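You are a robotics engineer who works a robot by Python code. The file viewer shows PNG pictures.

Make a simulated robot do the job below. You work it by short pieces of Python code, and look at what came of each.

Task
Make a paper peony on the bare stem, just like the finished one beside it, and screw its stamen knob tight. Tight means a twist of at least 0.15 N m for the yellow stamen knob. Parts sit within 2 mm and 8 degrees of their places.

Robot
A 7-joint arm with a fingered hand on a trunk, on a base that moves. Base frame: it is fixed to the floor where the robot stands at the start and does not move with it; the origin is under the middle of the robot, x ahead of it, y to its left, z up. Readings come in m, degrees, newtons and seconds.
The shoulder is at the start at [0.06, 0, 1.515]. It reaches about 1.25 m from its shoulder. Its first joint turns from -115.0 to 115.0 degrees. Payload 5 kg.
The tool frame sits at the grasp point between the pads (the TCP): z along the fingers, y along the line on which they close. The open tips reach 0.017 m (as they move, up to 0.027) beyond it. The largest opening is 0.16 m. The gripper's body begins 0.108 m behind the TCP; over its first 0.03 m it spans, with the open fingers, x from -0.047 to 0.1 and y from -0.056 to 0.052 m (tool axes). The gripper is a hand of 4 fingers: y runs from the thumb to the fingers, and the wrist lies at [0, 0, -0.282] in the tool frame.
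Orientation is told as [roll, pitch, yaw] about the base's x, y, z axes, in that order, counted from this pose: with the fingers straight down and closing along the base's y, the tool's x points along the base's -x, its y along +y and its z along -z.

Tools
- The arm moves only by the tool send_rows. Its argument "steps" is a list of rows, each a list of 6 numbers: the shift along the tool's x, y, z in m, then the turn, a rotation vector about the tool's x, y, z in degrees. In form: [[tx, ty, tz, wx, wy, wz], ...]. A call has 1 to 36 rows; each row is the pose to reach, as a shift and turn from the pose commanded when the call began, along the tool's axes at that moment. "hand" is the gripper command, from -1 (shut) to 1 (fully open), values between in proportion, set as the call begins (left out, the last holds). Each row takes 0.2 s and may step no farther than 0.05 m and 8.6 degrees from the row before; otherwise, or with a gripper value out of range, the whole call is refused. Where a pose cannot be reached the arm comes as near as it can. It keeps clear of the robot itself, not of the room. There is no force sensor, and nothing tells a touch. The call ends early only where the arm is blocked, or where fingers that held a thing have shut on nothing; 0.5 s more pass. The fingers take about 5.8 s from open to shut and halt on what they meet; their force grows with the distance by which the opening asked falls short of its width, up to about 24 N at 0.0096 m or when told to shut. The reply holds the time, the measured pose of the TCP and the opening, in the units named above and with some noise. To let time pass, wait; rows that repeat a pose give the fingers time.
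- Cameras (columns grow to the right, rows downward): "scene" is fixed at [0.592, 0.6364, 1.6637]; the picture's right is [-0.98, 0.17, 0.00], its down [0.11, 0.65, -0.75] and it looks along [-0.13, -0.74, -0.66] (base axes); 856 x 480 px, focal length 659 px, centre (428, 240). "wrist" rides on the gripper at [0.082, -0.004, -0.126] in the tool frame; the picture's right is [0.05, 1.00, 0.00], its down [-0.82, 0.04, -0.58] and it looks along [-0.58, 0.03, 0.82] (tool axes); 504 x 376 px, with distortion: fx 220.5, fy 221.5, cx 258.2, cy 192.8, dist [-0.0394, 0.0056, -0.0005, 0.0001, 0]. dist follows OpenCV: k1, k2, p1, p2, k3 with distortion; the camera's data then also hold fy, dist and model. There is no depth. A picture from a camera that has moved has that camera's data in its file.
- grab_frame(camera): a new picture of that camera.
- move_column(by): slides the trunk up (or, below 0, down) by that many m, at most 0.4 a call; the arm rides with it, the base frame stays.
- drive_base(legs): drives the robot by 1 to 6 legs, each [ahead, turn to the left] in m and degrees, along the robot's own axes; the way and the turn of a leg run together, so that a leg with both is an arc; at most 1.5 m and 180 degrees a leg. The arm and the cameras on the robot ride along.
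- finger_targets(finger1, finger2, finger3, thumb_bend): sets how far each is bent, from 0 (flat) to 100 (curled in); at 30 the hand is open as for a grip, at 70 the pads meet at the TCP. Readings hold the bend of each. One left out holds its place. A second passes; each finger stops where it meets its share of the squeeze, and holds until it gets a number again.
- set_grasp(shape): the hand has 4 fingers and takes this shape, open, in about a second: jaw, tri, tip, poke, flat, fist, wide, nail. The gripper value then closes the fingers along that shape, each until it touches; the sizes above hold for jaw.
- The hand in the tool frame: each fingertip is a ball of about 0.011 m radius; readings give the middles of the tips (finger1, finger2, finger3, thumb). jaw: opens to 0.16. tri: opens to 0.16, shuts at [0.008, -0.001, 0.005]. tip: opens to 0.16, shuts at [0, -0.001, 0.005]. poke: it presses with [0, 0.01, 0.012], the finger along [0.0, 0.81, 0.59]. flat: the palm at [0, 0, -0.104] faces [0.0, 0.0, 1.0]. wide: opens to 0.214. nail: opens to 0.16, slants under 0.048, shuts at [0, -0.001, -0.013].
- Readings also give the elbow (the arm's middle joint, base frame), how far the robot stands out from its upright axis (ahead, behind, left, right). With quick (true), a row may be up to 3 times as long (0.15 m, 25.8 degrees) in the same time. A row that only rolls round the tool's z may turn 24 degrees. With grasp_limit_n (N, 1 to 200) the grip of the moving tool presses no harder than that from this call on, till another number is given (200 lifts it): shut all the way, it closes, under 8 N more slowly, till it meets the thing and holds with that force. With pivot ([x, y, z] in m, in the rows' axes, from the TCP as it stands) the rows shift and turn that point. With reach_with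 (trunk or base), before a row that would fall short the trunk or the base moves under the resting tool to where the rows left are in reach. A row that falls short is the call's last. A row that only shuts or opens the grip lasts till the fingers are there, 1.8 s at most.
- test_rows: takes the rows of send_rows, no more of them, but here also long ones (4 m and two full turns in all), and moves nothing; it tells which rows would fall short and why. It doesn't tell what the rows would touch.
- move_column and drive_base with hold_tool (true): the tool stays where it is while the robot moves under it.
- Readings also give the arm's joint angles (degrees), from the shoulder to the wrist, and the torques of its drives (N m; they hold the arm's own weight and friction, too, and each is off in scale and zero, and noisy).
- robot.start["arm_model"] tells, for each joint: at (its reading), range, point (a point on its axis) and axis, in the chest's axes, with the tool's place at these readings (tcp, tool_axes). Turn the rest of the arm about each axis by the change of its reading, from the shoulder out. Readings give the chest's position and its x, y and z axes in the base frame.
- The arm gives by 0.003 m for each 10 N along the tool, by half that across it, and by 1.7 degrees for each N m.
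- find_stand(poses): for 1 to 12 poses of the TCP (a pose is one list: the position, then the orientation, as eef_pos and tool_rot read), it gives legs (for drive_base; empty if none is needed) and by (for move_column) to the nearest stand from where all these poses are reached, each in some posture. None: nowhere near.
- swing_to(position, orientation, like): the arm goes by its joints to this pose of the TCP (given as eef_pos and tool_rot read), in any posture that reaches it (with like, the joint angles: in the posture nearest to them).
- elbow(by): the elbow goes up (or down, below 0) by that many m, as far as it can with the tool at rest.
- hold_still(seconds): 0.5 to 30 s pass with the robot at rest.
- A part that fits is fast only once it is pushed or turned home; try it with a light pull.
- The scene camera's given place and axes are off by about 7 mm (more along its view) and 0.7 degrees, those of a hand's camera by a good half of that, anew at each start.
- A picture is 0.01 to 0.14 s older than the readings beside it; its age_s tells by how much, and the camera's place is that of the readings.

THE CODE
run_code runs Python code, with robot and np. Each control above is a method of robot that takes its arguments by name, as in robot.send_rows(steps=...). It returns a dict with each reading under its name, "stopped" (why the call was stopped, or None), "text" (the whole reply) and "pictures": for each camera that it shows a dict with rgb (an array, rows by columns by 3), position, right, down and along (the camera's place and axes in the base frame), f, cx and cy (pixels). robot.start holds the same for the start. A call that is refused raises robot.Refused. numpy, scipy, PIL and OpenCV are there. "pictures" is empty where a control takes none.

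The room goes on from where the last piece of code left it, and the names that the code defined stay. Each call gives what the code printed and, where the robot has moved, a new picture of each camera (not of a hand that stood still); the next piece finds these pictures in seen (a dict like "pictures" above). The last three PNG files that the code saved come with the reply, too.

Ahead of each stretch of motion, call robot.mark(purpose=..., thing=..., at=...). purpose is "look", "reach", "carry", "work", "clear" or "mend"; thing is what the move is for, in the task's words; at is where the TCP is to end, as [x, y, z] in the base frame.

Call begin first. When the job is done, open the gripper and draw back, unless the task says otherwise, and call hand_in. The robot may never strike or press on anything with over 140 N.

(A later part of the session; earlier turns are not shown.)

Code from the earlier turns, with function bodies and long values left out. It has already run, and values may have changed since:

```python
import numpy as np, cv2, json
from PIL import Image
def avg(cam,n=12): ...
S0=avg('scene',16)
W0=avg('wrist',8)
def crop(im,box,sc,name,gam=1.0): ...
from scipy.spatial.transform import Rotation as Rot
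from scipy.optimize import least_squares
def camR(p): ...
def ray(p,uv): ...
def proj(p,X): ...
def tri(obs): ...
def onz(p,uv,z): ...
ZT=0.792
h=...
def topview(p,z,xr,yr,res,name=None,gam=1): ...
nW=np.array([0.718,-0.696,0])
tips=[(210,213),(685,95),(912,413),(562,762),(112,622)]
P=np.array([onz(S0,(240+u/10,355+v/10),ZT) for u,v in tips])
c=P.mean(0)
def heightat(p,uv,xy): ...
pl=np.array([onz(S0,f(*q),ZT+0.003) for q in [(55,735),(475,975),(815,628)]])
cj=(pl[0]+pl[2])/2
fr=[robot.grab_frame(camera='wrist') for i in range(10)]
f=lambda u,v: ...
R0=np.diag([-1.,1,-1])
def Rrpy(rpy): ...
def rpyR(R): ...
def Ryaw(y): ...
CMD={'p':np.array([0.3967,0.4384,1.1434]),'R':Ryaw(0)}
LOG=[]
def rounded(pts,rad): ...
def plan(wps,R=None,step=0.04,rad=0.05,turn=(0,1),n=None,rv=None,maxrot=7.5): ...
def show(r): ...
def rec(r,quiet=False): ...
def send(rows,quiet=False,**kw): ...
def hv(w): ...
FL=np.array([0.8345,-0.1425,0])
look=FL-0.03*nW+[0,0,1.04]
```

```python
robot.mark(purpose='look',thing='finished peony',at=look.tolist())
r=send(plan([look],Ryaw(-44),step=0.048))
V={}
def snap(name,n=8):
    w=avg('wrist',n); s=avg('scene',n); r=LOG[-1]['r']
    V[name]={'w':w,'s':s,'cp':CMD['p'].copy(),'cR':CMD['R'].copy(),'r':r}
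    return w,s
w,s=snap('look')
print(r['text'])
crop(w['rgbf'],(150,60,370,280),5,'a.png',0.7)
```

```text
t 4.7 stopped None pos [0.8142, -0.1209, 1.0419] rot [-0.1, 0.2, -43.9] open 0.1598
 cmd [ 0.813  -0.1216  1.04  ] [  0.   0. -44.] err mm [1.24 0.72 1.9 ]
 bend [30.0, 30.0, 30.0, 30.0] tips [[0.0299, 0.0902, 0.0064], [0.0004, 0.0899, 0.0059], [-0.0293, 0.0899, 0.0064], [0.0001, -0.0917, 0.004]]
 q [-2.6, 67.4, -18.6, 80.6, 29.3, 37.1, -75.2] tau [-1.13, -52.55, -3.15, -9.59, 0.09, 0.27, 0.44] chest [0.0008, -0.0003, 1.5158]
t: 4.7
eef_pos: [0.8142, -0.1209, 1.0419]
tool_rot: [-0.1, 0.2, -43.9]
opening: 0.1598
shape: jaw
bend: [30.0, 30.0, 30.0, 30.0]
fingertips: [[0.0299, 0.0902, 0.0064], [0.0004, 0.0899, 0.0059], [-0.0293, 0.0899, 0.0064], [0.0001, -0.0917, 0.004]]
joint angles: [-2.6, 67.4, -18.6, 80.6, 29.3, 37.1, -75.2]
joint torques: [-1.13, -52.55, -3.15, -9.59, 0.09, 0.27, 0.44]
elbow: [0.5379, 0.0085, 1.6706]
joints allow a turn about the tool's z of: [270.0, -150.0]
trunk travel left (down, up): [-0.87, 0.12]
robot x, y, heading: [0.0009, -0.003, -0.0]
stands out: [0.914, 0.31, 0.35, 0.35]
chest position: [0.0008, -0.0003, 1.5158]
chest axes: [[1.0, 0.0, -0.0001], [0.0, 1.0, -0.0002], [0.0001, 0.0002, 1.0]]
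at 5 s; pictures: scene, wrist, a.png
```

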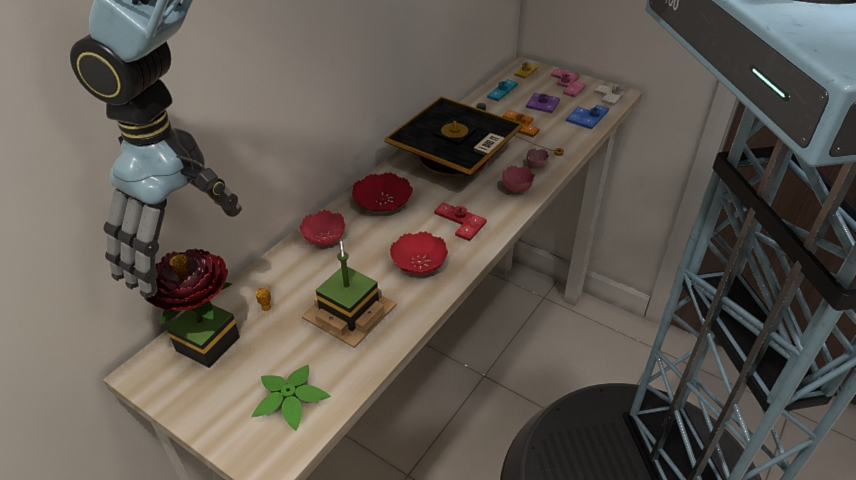

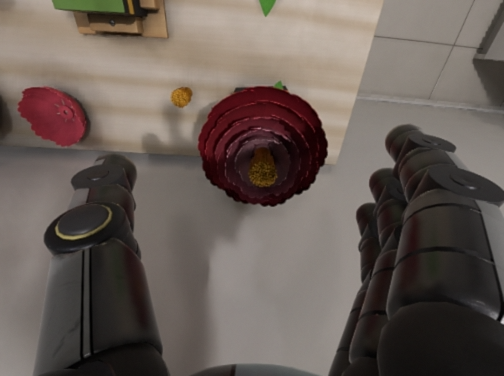

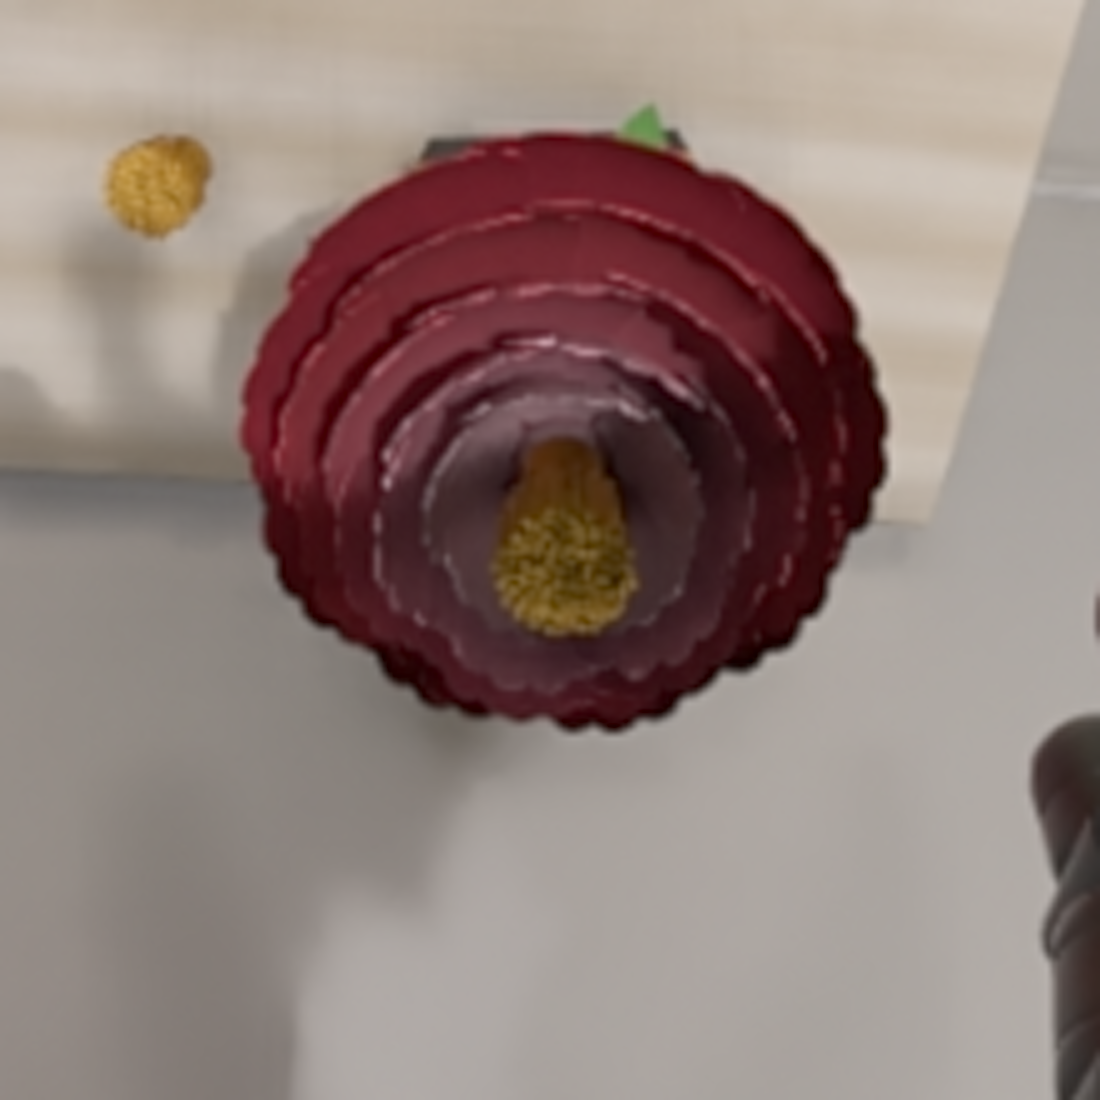

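```python
w,s=snap('look',24)
print((W0['position']-np.array([0.3967,0.4384,1.1434]))@Ryaw(0), Rot.from_matrix(Ryaw(0).T@camR(W0)).as_rotvec(degrees=True))
print((w['position']-CMD['p'])@CMD['R'], Rot.from_matrix(CMD['R'].T@camR(w)).as_rotvec(degrees=True))
print(r['pictures']['wrist']['position'],w['position'])
crop(w['rgbf'],(194,80,334,215),8,'a.png',0.5)
g=np.log(w['rgbf'][80:215,194:334]+6); g=cv2.resize(g,None,fx=8,fy=8,interpolation=cv2.INTER_CUBIC)
h=g-cv2.GaussianBlur(g,(0,0),24); Image.fromarray(np.clip(128+h*330,0,255).astype(np.uint8)).save('b.png')
crop(w['rgbf'],(0,0,200,160),6,'c.png',0.8)
```

```text
[ 0.0824 -0.0056 -0.1279] [-28.117  -26.7118  84.0304]
[ 0.0803 -0.005  -0.1279] [-27.9404 -26.5552  83.7209]
Traceback (most recent call last):
  File "code9", line 5, in <module>
    print(r['pictures']['wrist']['position'],w['position'])
          ~~~~~~~~~~~~~^^^^^^^^^
KeyError: 'wrist'
at 5 s; pictures: none, as the robot has not moved
```

```python
print(r['pictures'].keys(), seen['wrist']['position'], w['position'])
print((w['position']-r['eef_pos'])@Rrpy(r['tool_rot']))
print([robot.grab_frame(camera='wrist')['pictures']['wrist']['position'] for i in range(4)])
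crop(w['rgbf'],(194,80,334,215),8,'a.png',0.5)
def hp(im,box,sc,name,sig=3,gain=330):
    x0,y0,x1,y1=box
    g=np.log(im[y0:y1,x0:x1]+6); g=cv2.resize(g,None,fx=sc,fy=sc,interpolation=cv2.INTER_CUBIC)
    h=g-cv2.GaussianBlur(g,(0,0),sig*sc); Image.fromarray(np.clip(128+h*gain,0,255).astype(np.uint8)).save(name)
hp(w['rgbf'],(194,80,334,215),8,'b.png')
crop(w['rgbf'],(0,0,200,160),6,'c.png',0.8)
```

```text
dict_keys([]) [ 0.7517 -0.0694  1.1679] [ 0.7517 -0.0694  1.1679]
[ 0.0812 -0.0064 -0.1257]
[array([ 0.7517, -0.0694,  1.1679]), array([ 0.7517, -0.0694,  1.1679]), array([ 0.7517, -0.0694,  1.1679]), array([ 0.7517, -0.0694,  1.1679])]
at 5 s; pictures: a.png, b.png, c.png
```

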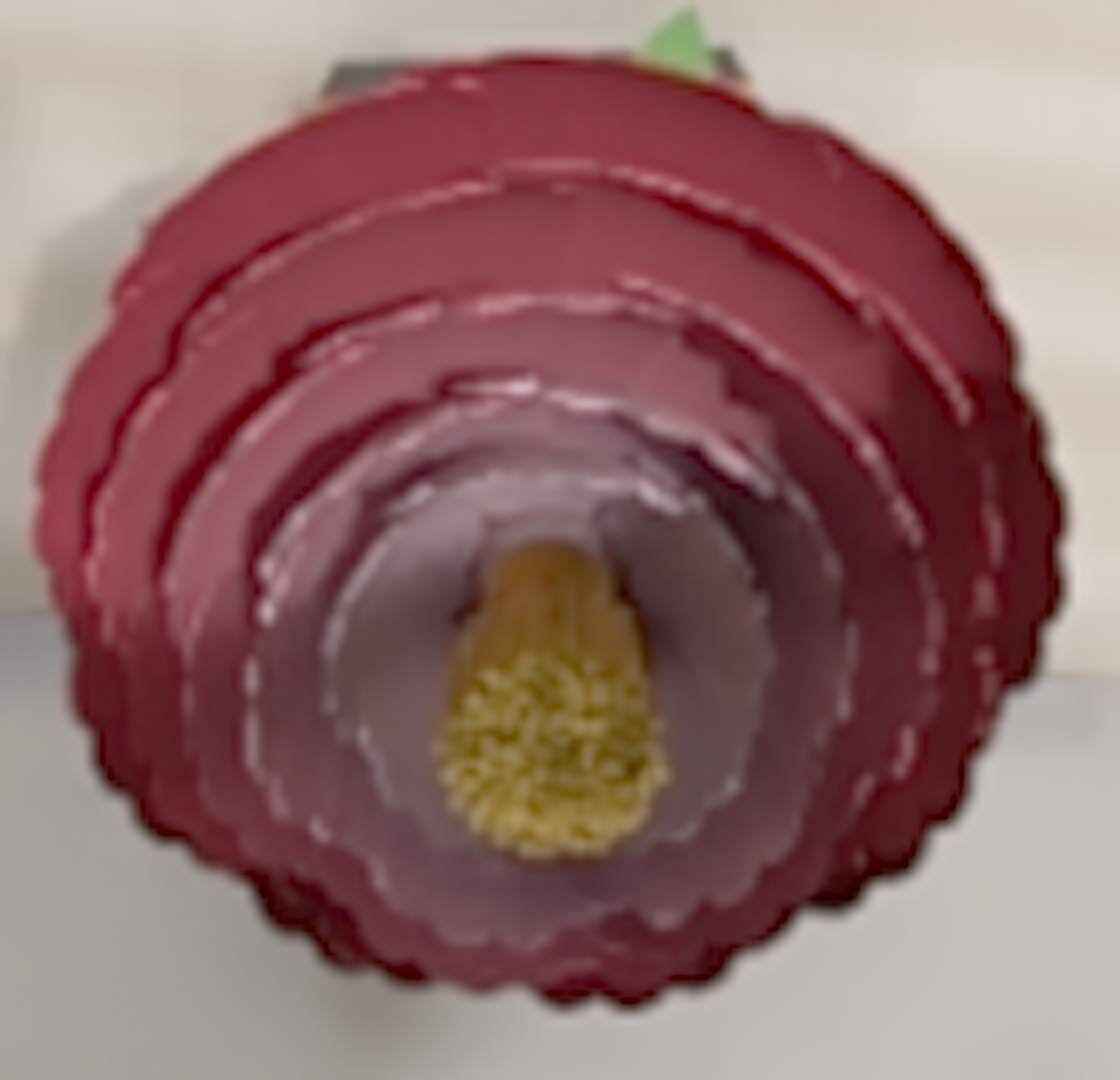

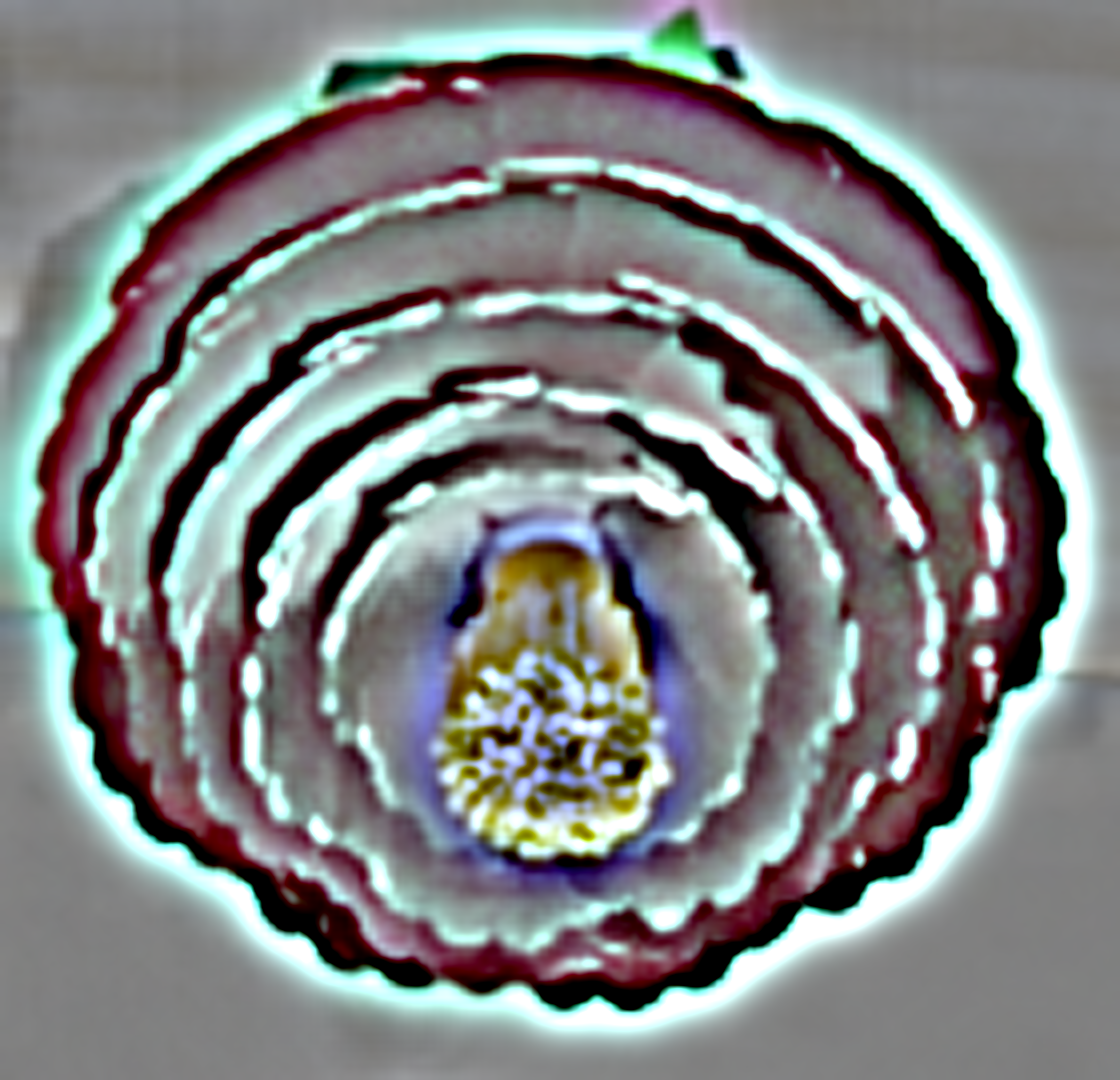

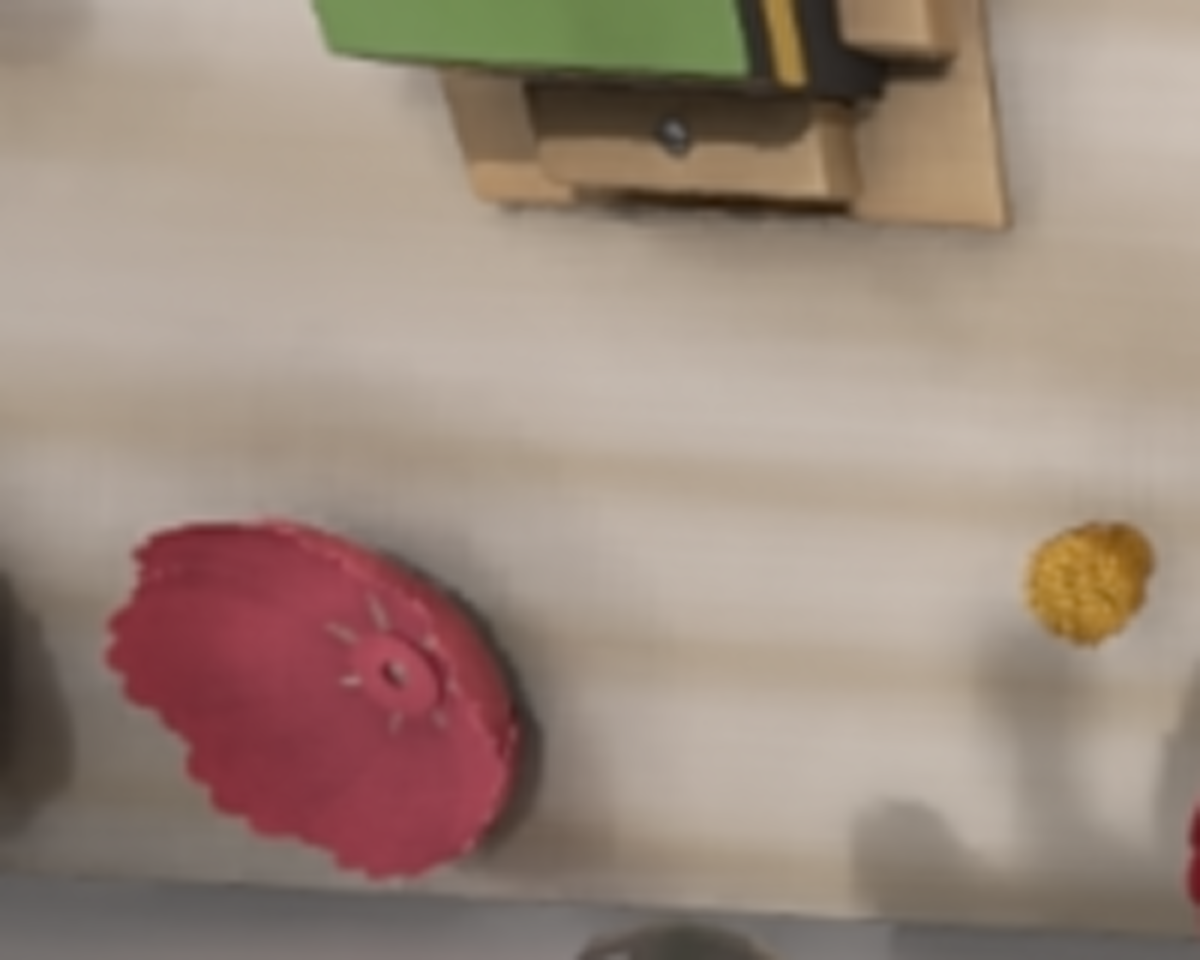

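```python
V['start']={'w':W0,'s':S0,'cp':np.array([0.3967,0.4384,1.1434]),'cR':Ryaw(0),'r':robot.start}
def tiles(im,pts,name,half=10,sc=12,cols=5,gam=0.8,mark=True):
    T=[]
    for k,(u,v) in pts.items():
        n=2*half*sc
        M=np.array([[1/sc,0,u-half-0.5+0.5/sc],[0,1/sc,v-half-0.5+0.5/sc]])
        c=cv2.warpAffine(im.astype(np.float32),M,(n,n),flags=cv2.INTER_CUBIC|cv2.WARP_INVERSE_MAP)
        c=np.ascontiguousarray((255*(np.clip(c,0,255)/255)**gam).astype(np.uint8))
        m=n//2
        if mark:
            for a,b in [((m-14,m),(m-4,m)),((m+4,m),(m+14,m)),((m,m-14),(m,m-4)),((m,m+4),(m,m+14))]: cv2.line(c,a,b,(0,255,255),1)
        cv2.putText(c,str(k),(3,14),0,0.5,(0,0,255),1); cv2.rectangle(c,(0,0),(n-1,n-1),(255,255,255),1); T.append(c)
    while len(T)%cols: T.append(np.zeros_like(T[0]))
    Image.fromarray(np.vstack([np.hstack(T[i:i+cols]) for i in range(0,len(T),cols)])).save(name)
OBS={'scene':{'PL':(301.9,316.9),'PN':(354.4,346.7),'PR':(396.9,303.5),'TL':(315.9,290.4),'TN':(349.6,309),'TR':(377.5,282.1),
 'c0':(261,376.3),'c1':(308.5,364.5),'c2':(331.2,396.3),'c3':(296.2,431.2),'c4':(251.2,417.2),'ch':(288,389.8),'knob':(262.8,292.5),'mknob':(178.5,260),'Ch':(324.4,236.2),'tc1':(104,381),'pin':(340.6,240.3),'s1':(331,318.2),'s2':(369.6,312.8),'m0':(212.8,319.1),'m1':(160.9,323.6),'m2':(232.2,283.9)},
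 'start':{'PN':(42,164),'knob':(15.6,217),'mknob':(11,291.4),'c2':(65.6,189.8),'s1':(21.4,179.6),'s2':(5,154.6),'m2':(16.4,248.6)},
 'look':{'PL':(168,37.7),'PF':(79.7,33.8),'TL':(125.3,13),'TF':(54.7,8.7),'Ch':(65.5,112.3),'knob':(181,98.3),'tc1':(337,164.4),'c0':(266,17),'mknob':(262.9,174.6),'m0':(280.4,80.5)}}
tiles(S0['rgbf'],OBS['scene'],'a.png');tiles(W0['rgbf'],OBS['start'],'b.png');tiles(w['rgbf'],OBS['look'],'c.png')
```

```text
at 5 s; pictures: a.png, b.png, c.png
```

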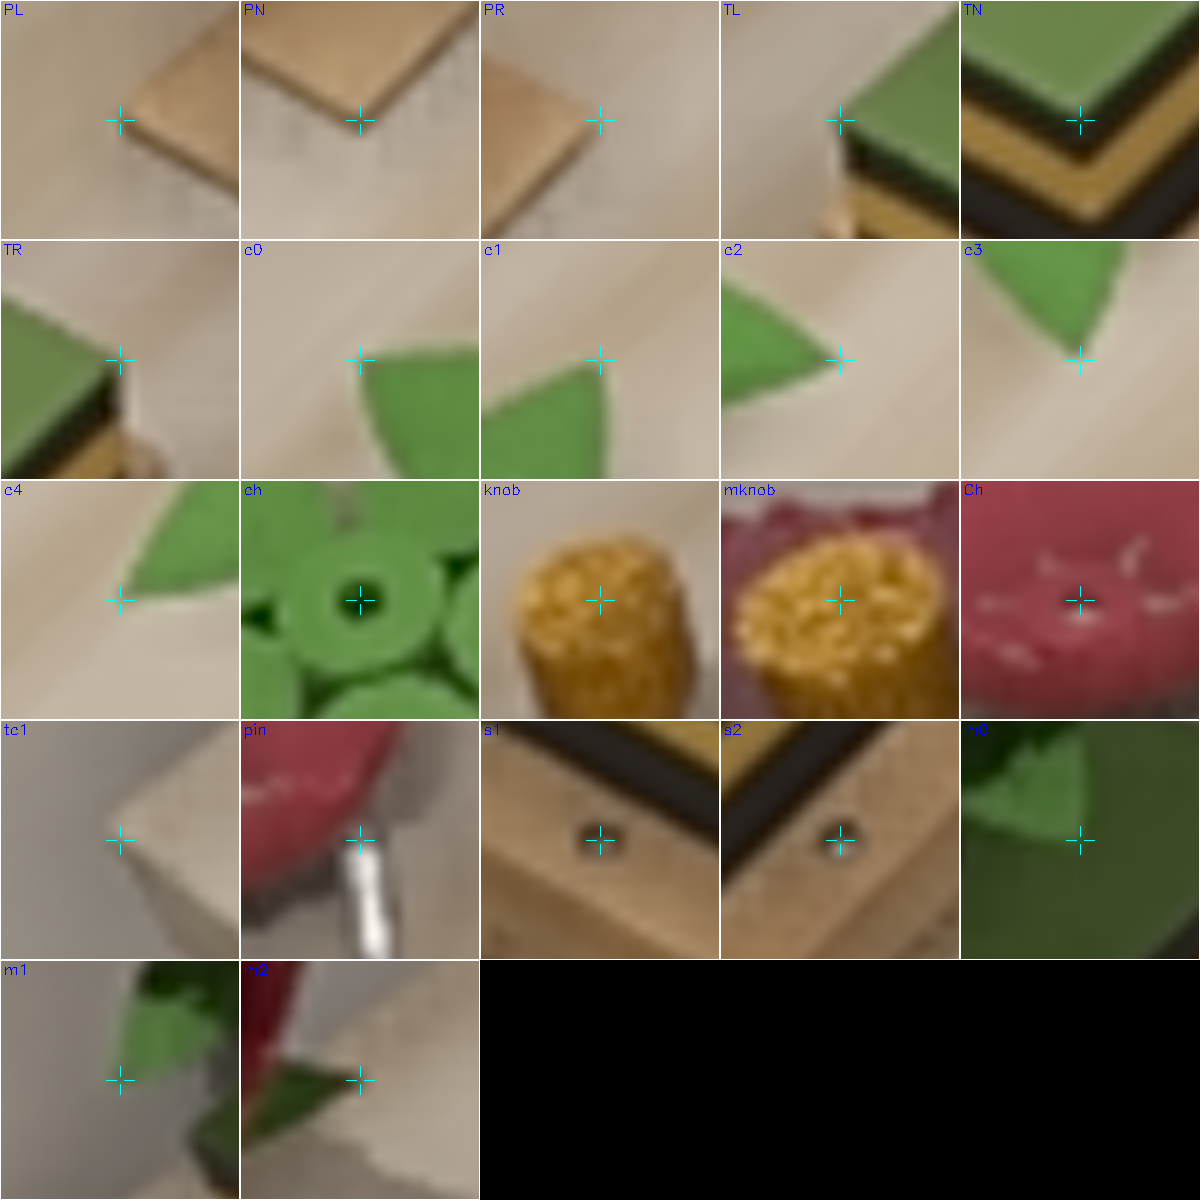

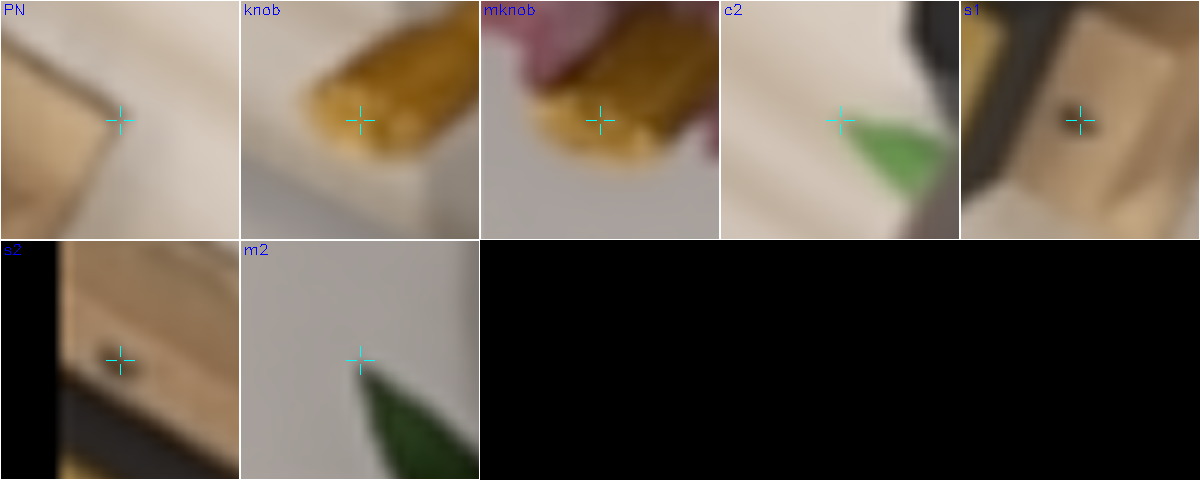

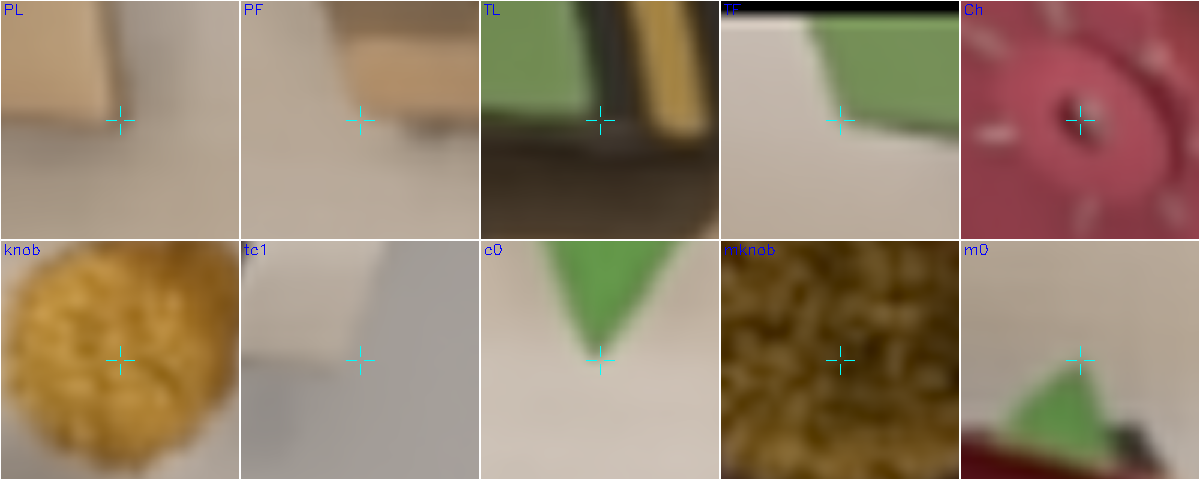

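```python
OBS['scene'].update({'tc1':(102.6,380),'PN':(354.4,346.6),'PR':(396.7,303.2),'PL':(301.7,316.5),'Ch':(324.4,236.5),'knob':(262.4,292.3),'mknob':(178.4,260.3)})
OBS['start'].update({'PN':(41.4,164.3),'knob':(15.4,217.4),'mknob':(10.6,292.2)})
OBS['look'].update({'PL':(167.2,37.8),'TL':(124.9,12.8),'TF':(54.9,8.7),'tc1':(336.2,165.4),'knob':(180.4,98.6),'c0':(265.7,17.3),'PF':(79.6,33.4)})
CAL={'m':np.zeros(6),'s':np.zeros(6),'v':{}}
def applyc(p,d):
    q=dict(p); R=camR(p); q['position']=p['position']+R@d[:3]; R=R@Rot.from_rotvec(d[3:]).as_matrix()
    q['right'],q['down'],q['along']=R.T; return q
def WC(name,pv=True): return applyc(V[name]['w'],CAL['m']+(CAL['v'].get(name,0) if pv else 0))
def SC(name=None): return applyc(V[name]['s'] if name else S0,CAL['s'])
LM={}
zg={'P':0.795,'T':0.857,'c':0.792,'k':0.837,'m':0.91,'C':0.795,'t':0.792,'p':0.961,'s':0.815}
for k,uv in OBS['scene'].items(): LM[k]=onz(S0,uv,0.993 if k=='mknob' else zg[k[0]])
for k in ['PF','TF']: LM[k]=onz(V['look']['w'],OBS['look'][k],zg[k[0]])
SIG={'knob':0.7,'mknob':0.8,'tc1':0.7}
def constraints(L):
    e=[]
    for P in 'PT':
        a,b,c,d=[L[P+x] for x in 'LNRF']
        e+=list((a+c-b-d)/2e-4)+[(a[2]-b[2])/1e-4,(b[2]-c[2])/1e-4]
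        u,v=(a-c)[:2],(b-d)[:2]; e+=[(v[0]+u[1])/3e-4,(v[1]-u[0])/3e-4]
    ct=(L['TL']+L['TR'])/2; e+=list((L['pin']-ct)[:2]/3e-4)
    C=np.array([L['c%d'%i] for i in range(5)]); cc=C.mean(0); e+=list((C[:,2]-cc[2])/2e-4); e+=list((L['ch']-cc)[:2]/2e-4)
    Rz=Rot.from_euler('z',-72,degrees=True)
    for i in range(5): e+=list((Rz.apply(C[i]-cc)-(C[(i+1)%5]-cc))[:2]/4e-4)
    e+=[(L['m0'][2]-L['m1'][2])/5e-4,(L['m0'][2]-L['m2'][2])/5e-4,(L['s1'][2]-L['s2'][2])/2e-4]
    return e
def BA(sp=4e-4,sr=0.08,verbose=True):
    names=list(LM); views=[v for v in OBS if v!='scene']
    def unpack(x):
        return x[:6],x[6:12],{v:x[12+6*i:18+6*i] for i,v in enumerate(views)},{n:x[12+6*len(views)+3*i:][:3] for i,n in enumerate(names)}
    def res(x,rep=False):
        m,s,vv,L=unpack(x); e=[]
        for v,ob in OBS.items():
            cam=applyc(S0,s) if v=='scene' else applyc(V[v]['w'],m+vv[v])
            ks=list(ob); d=proj(cam,np.array([L[k] for k in ks]))-np.array([ob[k] for k in ks])
            if rep: print(v,'rms %.2f'%np.sqrt((d**2).mean()),{k:np.round(q,1).tolist() for k,q in zip(ks,d) if np.abs(q).max()>0.7})
            e+=list((d/np.array([SIG.get(k,0.35) for k in ks])[:,None]).ravel())
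        e+=list(m[:3]/0.003)+list(m[3:]/np.radians(0.4))+list(s[:3]/0.007)+list(s[3:]/np.radians(0.6))
        for v in views: e+=list(vv[v][:3]/sp)+list(vv[v][3:]/np.radians(sr))
        return np.array(e+constraints(L))
    x0=np.concatenate([CAL['m'],CAL['s']]+[CAL['v'].get(v,np.zeros(6)) for v in views]+[LM[n] for n in names])
    sol=least_squares(res,x0,x_scale=1e-3,loss='soft_l1',f_scale=2); m,s,vv,L=unpack(sol.x)
    sd=np.sqrt(np.diag(np.linalg.pinv(sol.jac.T@sol.jac))); sm,ss,_,sL=unpack(sd)
    CAL.update(m=m,s=s,v=vv); LM.update(L); res(sol.x,True)
    print('mount',m[:3]*1e3,np.degrees(m[3:]),'sd',sm[:3]*1e3,np.degrees(sm[3:])); print('scene',s[:3]*1e3,np.degrees(s[3:]))
    if verbose:
        for v in views: print(v,vv[v][:3]*1e3,np.degrees(vv[v][3:]))
        for n in names: print(n,L[n],np.round(sL[n]*1e3,1))
BA()
az=lambda d: np.degrees(np.arctan2(d[1],d[0]))
print([(az(LM[k]-LM['mknob']),np.linalg.norm((LM[k]-LM['mknob'])[:2])) for k in ['m0','m1','m2']])
```

```text
scene rms 0.18 {}
start rms 5.44 {'c2': [18.8, -7.7]}
look rms 0.24 {'knob': [-0.8, -0.1]}
mount [ 1.7923 -0.2063  0.2287] [-0.5665 -0.1417 -0.3203] sd [2.8435 2.6657 2.8372] [0.2553 0.1821 0.224 ]
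scene [-0.0879 -8.7938  6.6035] [-0.3227  0.0097  0.4847]
start [ 0.0209  0.0427 -0.0564] [-0.0164 -0.0251 -0.0419]
look [ 0.0097 -0.0463  0.0604] [-0.0022  0.0193  0.0291]
PL [ 0.6734 -0.1616  0.8182] [2.9 2.6 4.1]
PN [ 0.5902 -0.0797  0.8182] [2.9 2.4 4.1]
PR [ 0.5084 -0.163   0.8182] [2.8 2.2 4.1]
TL [ 0.6432 -0.1612  0.8777] [2.7 2.5 4. ]
TN [ 0.591  -0.1093  0.8777] [2.7 2.4 4. ]
TR [ 0.539  -0.1616  0.8777] [2.7 2.3 4. ]
c0 [ 0.7417 -0.0489  0.8165] [3.1 2.8 4.1]
c1 [ 0.6672 -0.0584  0.8166] [3.  2.7 4.1]
c2 [0.6352 0.0093 0.8167] [3.  2.7 4.1]
c3 [0.6898 0.0609 0.8166] [3.2 2.9 4.1]
c4 [0.7556 0.0248 0.8166] [3.2 2.9 4.1]
ch [ 0.6979 -0.0025  0.8329] [3.1 2.8 4.1]
knob [ 0.7346 -0.1945  0.8561] [3.  3.  4.6]
mknob [ 0.8271 -0.1275  1.0093] [3.2 3.2 4.2]
Ch [ 0.6223 -0.3672  0.816 ] [2.9 3.6 5.1]
tc1 [ 0.987  -0.0867  0.8168] [4.3 3.6 4.9]
pin [ 0.5912 -0.1614  0.9804] [2.7 2.4 3.7]
s1 [ 0.624  -0.1342  0.8342] [2.9 3.1 4.1]
s2 [ 0.5581 -0.1349  0.8342] [2.8 3.  4.1]
m0 [ 0.7927 -0.0759  0.9313] [3.  2.8 3.9]
m1 [ 0.8674 -0.0812  0.9313] [3.4 3.2 4. ]
m2 [ 0.7671 -0.1458  0.9312] [3.  3.1 4. ]
PF [ 0.5916 -0.2449  0.8182] [2.7 2.4 4.2]
TF [ 0.5913 -0.2135  0.8777] [2.7 2.4 4. ]
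[(np.float64(123.70806500556745), np.float64(0.06198647654405708)), (np.float64(48.88243945608145), np.float64(0.061401998923836305)), (np.float64(-162.96519886403206), np.float64(0.06270657286765516))]
at 5 s; pictures: none, as the robot has not moved
```

```python
OBS['start']['c1']=OBS['start'].pop('c2')
BA()
print([(az(LM[k]-LM['mknob']),np.linalg.norm((LM[k]-LM['mknob'])[:2])) for k in ['m0','m1','m2']])
print([(round(az(LM['c%d'%i]-LM['ch']),1),np.linalg.norm((LM['c%d'%i]-LM['ch'])[:2]).round(4)) for i in range(5)])
# fingertips seen by the scene camera
v=V['look']; T=np.array(v['r']['eef_pos'])+np.array(v['r']['fingertips'])@Rrpy(v['r']['tool_rot']).T
def overlay(p,pts,box,sc,name,gam=0.7,rad=None,lines=()):
    x0,y0,x1,y1=box
    c=cv2.resize(p['rgbf'][y0:y1,x0:x1],None,fx=sc,fy=sc,interpolation=cv2.INTER_CUBIC)
    c=np.ascontiguousarray((255*(np.clip(c,0,255)/255)**gam).astype(np.uint8))
    for X in pts:
        uv=(proj(p,X)[0]-[x0,y0])*sc
        rr=2 if rad is None else int(rad*p['f']/((X-p['position'])@p['along'])*sc)
        cv2.circle(c,tuple(np.round(uv).astype(int)),rr,(0,255,255),1)
    for Lx in lines:
        uv=(proj(p,Lx)-[x0,y0])*sc; cv2.polylines(c,[np.round(uv*16).astype(np.int32)],False,(0,255,255),1,cv2.LINE_AA,4)
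    if name: Image.fromarray(c).save(name)
    return c
overlay(SC('look'),T,(60,120,260,310),5,'a.png',rad=0.011)
```

```text
scene rms 0.14 {}
start rms 0.21 {}
look rms 0.18 {}
mount [-0.9573  0.2348  1.9853] [-0.3266 -0.0888 -0.088 ] sd [2.6894 2.6633 3.0118] [0.2366 0.1809 0.2132]
scene [ 8.7416 -6.1273 -5.5556] [-0.2204 -0.1638  0.3888]
start [-0.0125  0.0383  0.0094] [-0.0089  0.0072 -0.0262]
look [-0.0043 -0.0341  0.0241] [-0.0032 -0.0107  0.0226]
PL [ 0.671  -0.1634  0.8129] [2.8 2.5 4. ]
PN [ 0.5867 -0.0803  0.8129] [2.8 2.3 4. ]
PR [ 0.5036 -0.1646  0.8129] [2.6 2.1 4. ]
TL [ 0.6401 -0.1638  0.8719] [2.7 2.4 3.9]
TN [ 0.5871 -0.111   0.8719] [2.6 2.3 3.9]
TR [ 0.5344 -0.164   0.8719] [2.6 2.2 3.9]
c0 [ 0.7402 -0.05    0.8079] [3.1 2.7 4. ]
c1 [ 0.6644 -0.0598  0.8079] [2.9 2.6 4. ]
c2 [0.6317 0.0091 0.808 ] [3.  2.6 4. ]
c3 [0.6872 0.0616 0.8079] [3.2 2.8 4. ]
c4 [0.7542 0.025  0.8079] [3.2 2.8 4. ]
ch [ 0.6955 -0.0028  0.8251] [3.  2.7 4. ]
knob [ 0.733  -0.1974  0.8502] [2.9 3.  4.6]
mknob [ 0.828  -0.1317  1.0031] [3.2 3.1 4.2]
Ch [ 0.6198 -0.369   0.8129] [2.8 3.5 4.9]
tc1 [ 0.9911 -0.0891  0.8072] [4.2 3.6 4.8]
pin [ 0.5874 -0.1639  0.9763] [2.6 2.3 3.7]
s1 [ 0.6202 -0.1318  0.833 ] [2.8 2.9 4.1]
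s2 [ 0.5541 -0.1323  0.833 ] [2.6 2.8 4.1]
m0 [ 0.7924 -0.078   0.9246] [3.  2.7 3.9]
m1 [ 0.8687 -0.083   0.9246] [3.4 3.1 4. ]
m2 [ 0.7667 -0.1498  0.9246] [3. 3. 4.]
PF [ 0.588  -0.2477  0.8129] [2.6 2.3 4. ]
TF [ 0.5873 -0.2168  0.872 ] [2.6 2.3 3.9]
[(np.float64(123.50588586622197), np.float64(0.06438506615662841)), (np.float64(50.07574230847371), np.float64(0.06344905664566855)), (np.float64(-163.60303944691637), np.float64(0.06392233516124417))]
[(np.float64(-46.6), np.float64(0.065)), (np.float64(-118.6), np.float64(0.065)), (np.float64(169.4), np.float64(0.065)), (np.float64(97.4), np.float64(0.065)), (np.float64(25.4), np.float64(0.0649))]
at 5 s; pictures: a.png
```

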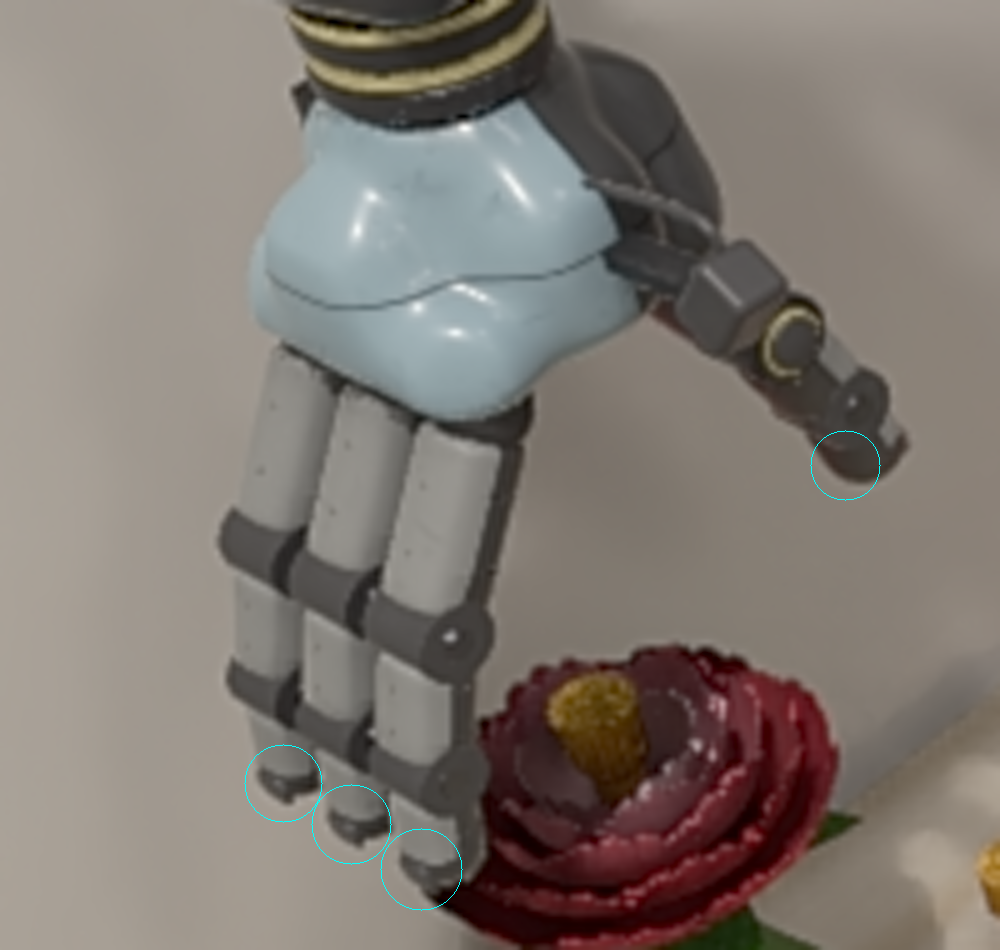

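```python
a=overlay(WC('look'),T,(40,110,180,270),4,None,rad=0.011,gam=0.5); b=overlay(WC('look'),T,(340,110,500,270),4,None,rad=0.011,gam=0.5)
Image.fromarray(np.hstack([a,b])).save('a.png')
```

```text
at 5 s; pictures: a.png
```

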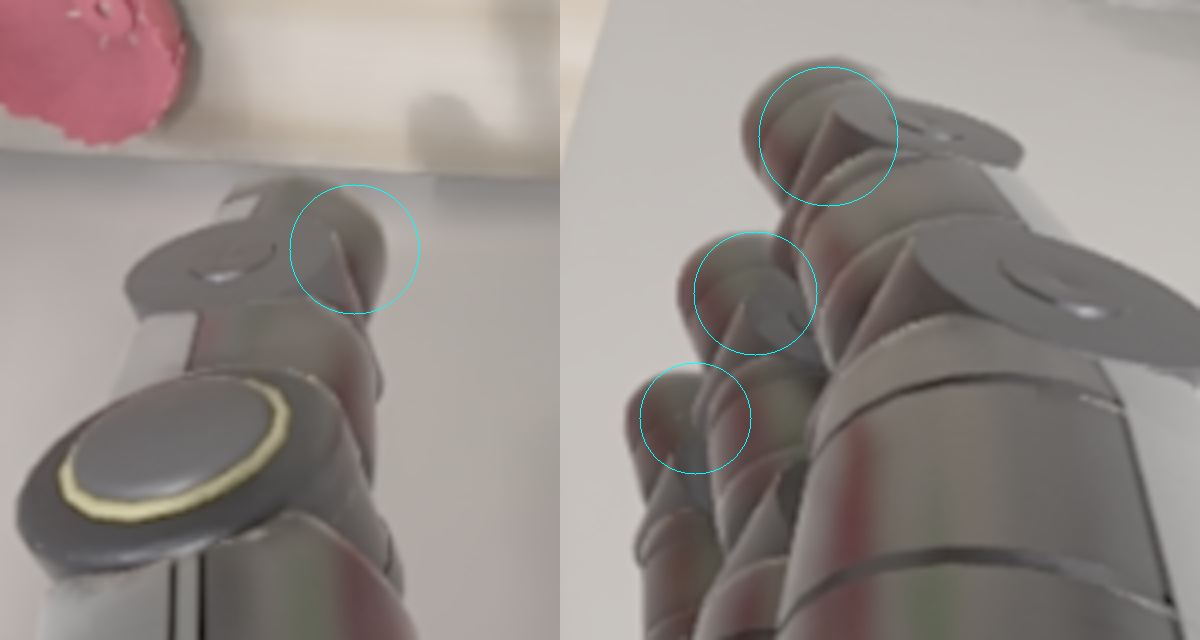

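```python
from scipy.ndimage import map_coordinates
MP=np.array([0.082,-0.004,-0.126])
def mountR():
    Ms=[Rrpy(v['r']['tool_rot']).T@camR(v['w']) for v in V.values()]
    return Rot.from_matrix(Ms).mean().as_matrix()
MR=mountR(); print(MR.T,[Rot.from_matrix(Rrpy(v['r']['tool_rot']).T@camR(v['w'])@MR.T).as_rotvec(degrees=True) for v in V.values()])
def toolpose(name):
    w=applyc(V[name]['w'],CAL['v'].get(name,np.zeros(6))); R=camR(w)@MR.T; return w['position']-R@MP,R
def toolcam(m=None,name='look'):
    q=dict(V[name]['w']); q['position']=MP; q['right'],q['down'],q['along']=MR.T
    return applyc(q,CAL['m'] if m is None else m)
def samp(g,uv): return map_coordinates(g,[uv[...,1]-0.5,uv[...,0]-0.5],order=3,mode='nearest')
def edge(g,p,nrm,L=3,sign=1):
    t=np.arange(-L,L+.01,0.1); uv=np.array(p)+t[:,None]*np.array(nrm); y=samp(g,uv); d=np.gradient(y)*sign
    i=np.argmax(d); wgt=np.clip(d-0.5*d[i],0,None)*(np.abs(t-t[i])<1.6); return np.array(p)+np.array(nrm)*(wgt@t/wgt.sum()),d[i]*10
g=V['look']['w']['rgbf'].mean(2)
raw={3:[(325,181),(340,186),(365,203),(381,228),(386,255)],0:[(825,57),(800,61),(770,78),(748,105),(742,135)],1:[(740,230),(715,236),(690,255),(677,285),(678,305)],2:[(680,372),(655,376),(635,393),(626,420),(627,435)]}
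cen={3:(310,250),0:(820,130),1:(745,292),2:(683,425)}
FE=[]
for k,ps in raw.items():
    o=np.array([40,110]) if k==3 else np.array([340-140,110])
    for p in ps:
        n=np.array(p,float)-cen[k]; n/=np.linalg.norm(n); q,_=edge(g,o+np.array(p)/4,n); FE.append((k,q))
TIP=np.array([[0.03,0.090,0.0066],[0,0.090,0.0066],[-0.03,0.090,0.0066],[0,-0.0917,0.004]])
def fres(m,rad,FE=FE):
    c=toolcam(m); e=[]
    for k,q in FE:
        o,d=ray(c,q); e.append(np.linalg.norm(np.cross(TIP[k]-o,d))-rad)
    return np.array(e)
for fixr in [None,0.011]:
    sol=least_squares(lambda x:np.r_[fres(np.r_[x[:3],CAL['m'][3:]],fixr or x[3])*1e3],np.r_[CAL['m'][:3],0.011]); print(sol.x*1e3,sol.fun.round(2), 'tool offs',MR@sol.x[:3]*1e3)
```

```text
[[ 0.053   0.9986  0.0012]
 [-0.8158  0.044  -0.5766]
 [-0.5758  0.0296  0.817 ]] [array([-0.0405, -0.0591, -0.1604]), array([0.0405, 0.0591, 0.1604])]
[ 0.8321 -0.3358  8.7073 11.715 ] [ 2.38  0.22 -0.47 -0.01 -0.29 -0.76 -0.35  0.03  0.22  0.01 -0.57 -0.09  0.24  0.19  0.03 -0.72 -0.12  0.11 -0.03 -0.01] tool offs [-4.696   1.0734  7.3088]
[ 0.9304  0.3144  7.4827 11.    ] [ 2.52  0.27 -0.5   0.01 -0.09 -0.43 -0.22 -0.03  0.12  0.01 -0.5  -0.18  0.09  0.17  0.19 -0.79 -0.33 -0.06  0.04  0.28] tool offs [-4.5161  1.164   5.9335]
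at 5 s; pictures: none, as the robot has not moved
```

```python
FE.pop(0)
import inspect
EXTRA=[lambda m,s,vv,L: list(fres(m,0.0112)/8e-4)]
def BA(sp=4e-4,sr=0.08,verbose=True):
    names=list(LM); views=[v for v in OBS if v!='scene']
    def unpack(x):
        return x[:6],x[6:12],{v:x[12+6*i:18+6*i] for i,v in enumerate(views)},{n:x[12+6*len(views)+3*i:][:3] for i,n in enumerate(names)}
    def res(x,rep=False):
        m,s,vv,L=unpack(x); e=[]
        for v,ob in OBS.items():
            cam=applyc(S0,s) if v=='scene' else applyc(V[v]['w'],m+vv[v])
            ks=list(ob); d=proj(cam,np.array([L[k] for k in ks]))-np.array([ob[k] for k in ks])
            if rep: print(v,'rms %.2f'%np.sqrt((d**2).mean()),{k:np.round(q,1).tolist() for k,q in zip(ks,d) if np.abs(q).max()>0.7})
            e+=list((d/np.array([SIG.get(k,0.35) for k in ks])[:,None]).ravel())
        e+=list(m[:3]/[0.003,0.003,0.006])+list(m[3:]/np.radians(0.4))+list(s[:3]/[0.006,0.006,0.012])+list(s[3:]/np.radians(0.6))
        for v in views: e+=list(vv[v][:3]/sp)+list(vv[v][3:]/np.radians(sr))
        for f in EXTRA: e+=f(m,s,vv,L)
        return np.array(e+constraints(L))
    x0=np.concatenate([CAL['m'],CAL['s']]+[CAL['v'].get(v,np.zeros(6)) for v in views]+[LM[n] for n in names])
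    sol=least_squares(res,x0,x_scale=1e-3,loss='soft_l1',f_scale=2); m,s,vv,L=unpack(sol.x)
    sd=np.sqrt(np.diag(np.linalg.pinv(sol.jac.T@sol.jac))); sm,ss,_,sL=unpack(sd)
    CAL.update(m=m,s=s,v=vv); LM.update(L); res(sol.x,True)
    print('mount',m[:3]*1e3,np.degrees(m[3:]),'sd',sm[:3]*1e3,np.degrees(sm[3:])); print('scene',s[:3]*1e3,np.degrees(s[3:]))
    for v in views: print(v,vv[v][:3]*1e3,np.degrees(vv[v][3:]))
    for n in (names if verbose is True else verbose): print(n,L[n],np.round(sL[n]*1e3,1))
BA()
overlay(SC('look'),T,(60,120,260,310),5,'a.png',rad=0.011)
```

```text
scene rms 0.14 {}
start rms 0.21 {}
look rms 0.17 {}
mount [ 1.1801 -0.0317  7.579 ] [-0.2503 -0.1509 -0.076 ] sd [0.6691 0.6836 0.6817] [0.2159 0.1542 0.1459]
scene [ 6.0308 -2.5925 -7.0514] [-0.2403 -0.1208  0.3651]
start [-0.0233  0.0207 -0.0166] [-0.0053 -0.0076 -0.0187]
look [ 0.0256 -0.0238  0.0308] [-0.0058 -0.0017  0.0284]
PL [ 0.6738 -0.1638  0.8068] [1.1 1.1 2.2]
PN [ 0.5891 -0.0803  0.8068] [1.3 1.1 2.2]
PR [ 0.5057 -0.165   0.8068] [1.5 1.1 2.2]
TL [ 0.6428 -0.1643  0.866 ] [1.1 1.  2.1]
TN [ 0.5896 -0.1112  0.866 ] [1.2 1.  2.1]
TR [ 0.5366 -0.1645  0.8661] [1.4 1.  2.1]
c0 [ 0.7434 -0.0501  0.8016] [1.1 1.1 2.1]
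c1 [ 0.6672 -0.0599  0.8016] [1.2 1.1 2.1]
c2 [0.6344 0.0093 0.8017] [1.4 1.3 2.2]
c3 [0.6901 0.0621 0.8016] [1.4 1.4 2.1]
c4 [0.7574 0.0253 0.8016] [1.3 1.3 2.1]
ch [ 0.6985 -0.0026  0.8188] [1.2 1.2 2.3]
knob [ 0.736  -0.1981  0.8441] [1.2 1.7 3.1]
mknob [ 0.8318 -0.1324  0.9974] [1.5 1.4 2.8]
Ch [ 0.6223 -0.3701  0.8069] [1.5 3.  3.6]
tc1 [ 0.9955 -0.0896  0.8003] [2.3 1.7 3.4]
pin [ 0.5899 -0.1644  0.9709] [1.2 1.  1.9]
s1 [ 0.6228 -0.1318  0.8272] [1.3 2.  2.4]
s2 [ 0.5564 -0.1324  0.8272] [1.4 2.  2.4]
m0 [ 0.796  -0.0783  0.9187] [0.9 0.7 2.2]
m1 [ 0.8726 -0.0834  0.9187] [1.4 1.4 2.3]
m2 [ 0.7701 -0.1504  0.9187] [1.1 1.4 2.3]
PF [ 0.5903 -0.2485  0.8068] [1.3 1.1 2.2]
TF [ 0.5897 -0.2175  0.8661] [1.3 1.  2.1]
at 5 s; pictures: a.png
```

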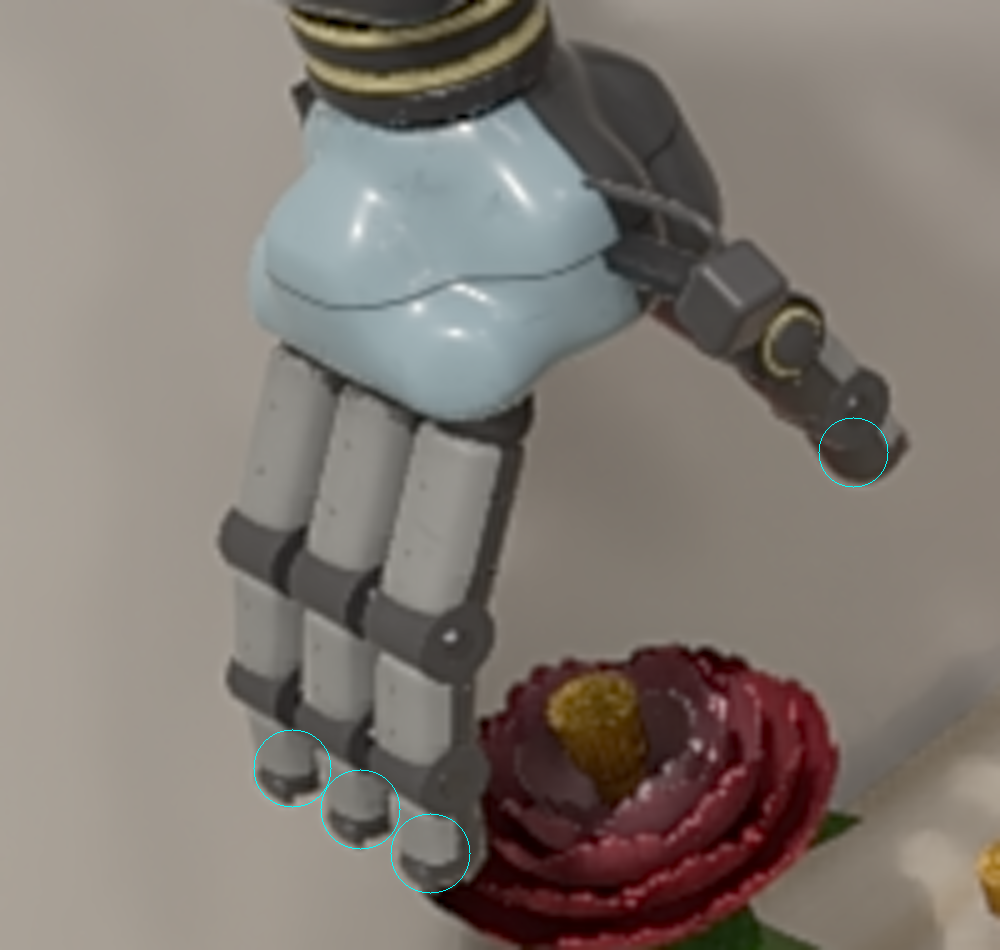

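```python
CH=LM['ch'].copy(); yawC=-64.6
pre=np.r_[CH[:2],0.885]
robot.mark(purpose='reach',thing='green calyx of the paper peony',at=[CH[0],CH[1],0.83])
r=rec(robot.finger_targets(finger1=47,finger3=47,thumb_bend=45))
r=send(plan([[CH[0],CH[1],1.03],pre],Ryaw(yawC),step=0.04,rad=0.07,turn=(0.1,0.8)),grasp_limit_n=4)
w,s=snap('calyx_pre')
print(toolpose('calyx_pre')[0]-CMD['p'],rpyR(toolpose('calyx_pre')[1]))
```

```text
t 6.0 stopped None pos [0.8142, -0.1209, 1.0417] rot [-0.1, 0.1, -43.8] open 0.1513
 cmd [ 0.813  -0.1216  1.04  ] [  0.   0. -44.] err mm [1.24 0.72 1.7 ]
 bend [40.0, 30.0, 40.0, 33.0] tips [[0.0307, 0.0706, 0.0083], [0.0004, 0.0899, 0.0059], [-0.0299, 0.0714, 0.0086], [0.0, -0.0921, 0.0018]]
 q [-2.6, 67.4, -18.6, 80.7, 29.3, 36.9, -75.3] tau [-0.55, -52.19, -3.64, -10.32, 0.27, 0.05, 0.43] chest [0.0009, -0.0004, 1.5158]
t 8.6 stopped None pos [0.6978, -0.0029, 0.886] rot [0.0, 0.2, -64.6] open 0.1373
 cmd [ 0.6985 -0.0026  0.885 ] [  0.    0.  -64.6] err mm [-0.7291 -0.2514  1.    ]
 bend [42.0, 30.0, 42.0, 36.0] tips [[0.0297, 0.0672, 0.0084], [0.0004, 0.0899, 0.0059], [-0.0297, 0.0668, 0.0096], [0.0002, -0.0818, 0.005]]
 q [-9.4, 75.5, -12.4, 92.5, 45.3, 17.3, -63.1] tau [-1.3, -49.04, -2.04, -5.34, 0.37, 0.09, 0.52] chest [0.001, -0.0004, 1.5153]
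[-0.0011 -0.0013  0.0008] [  0.1186   0.211  -64.6964]
at 9 s; pictures: scene, wrist
```

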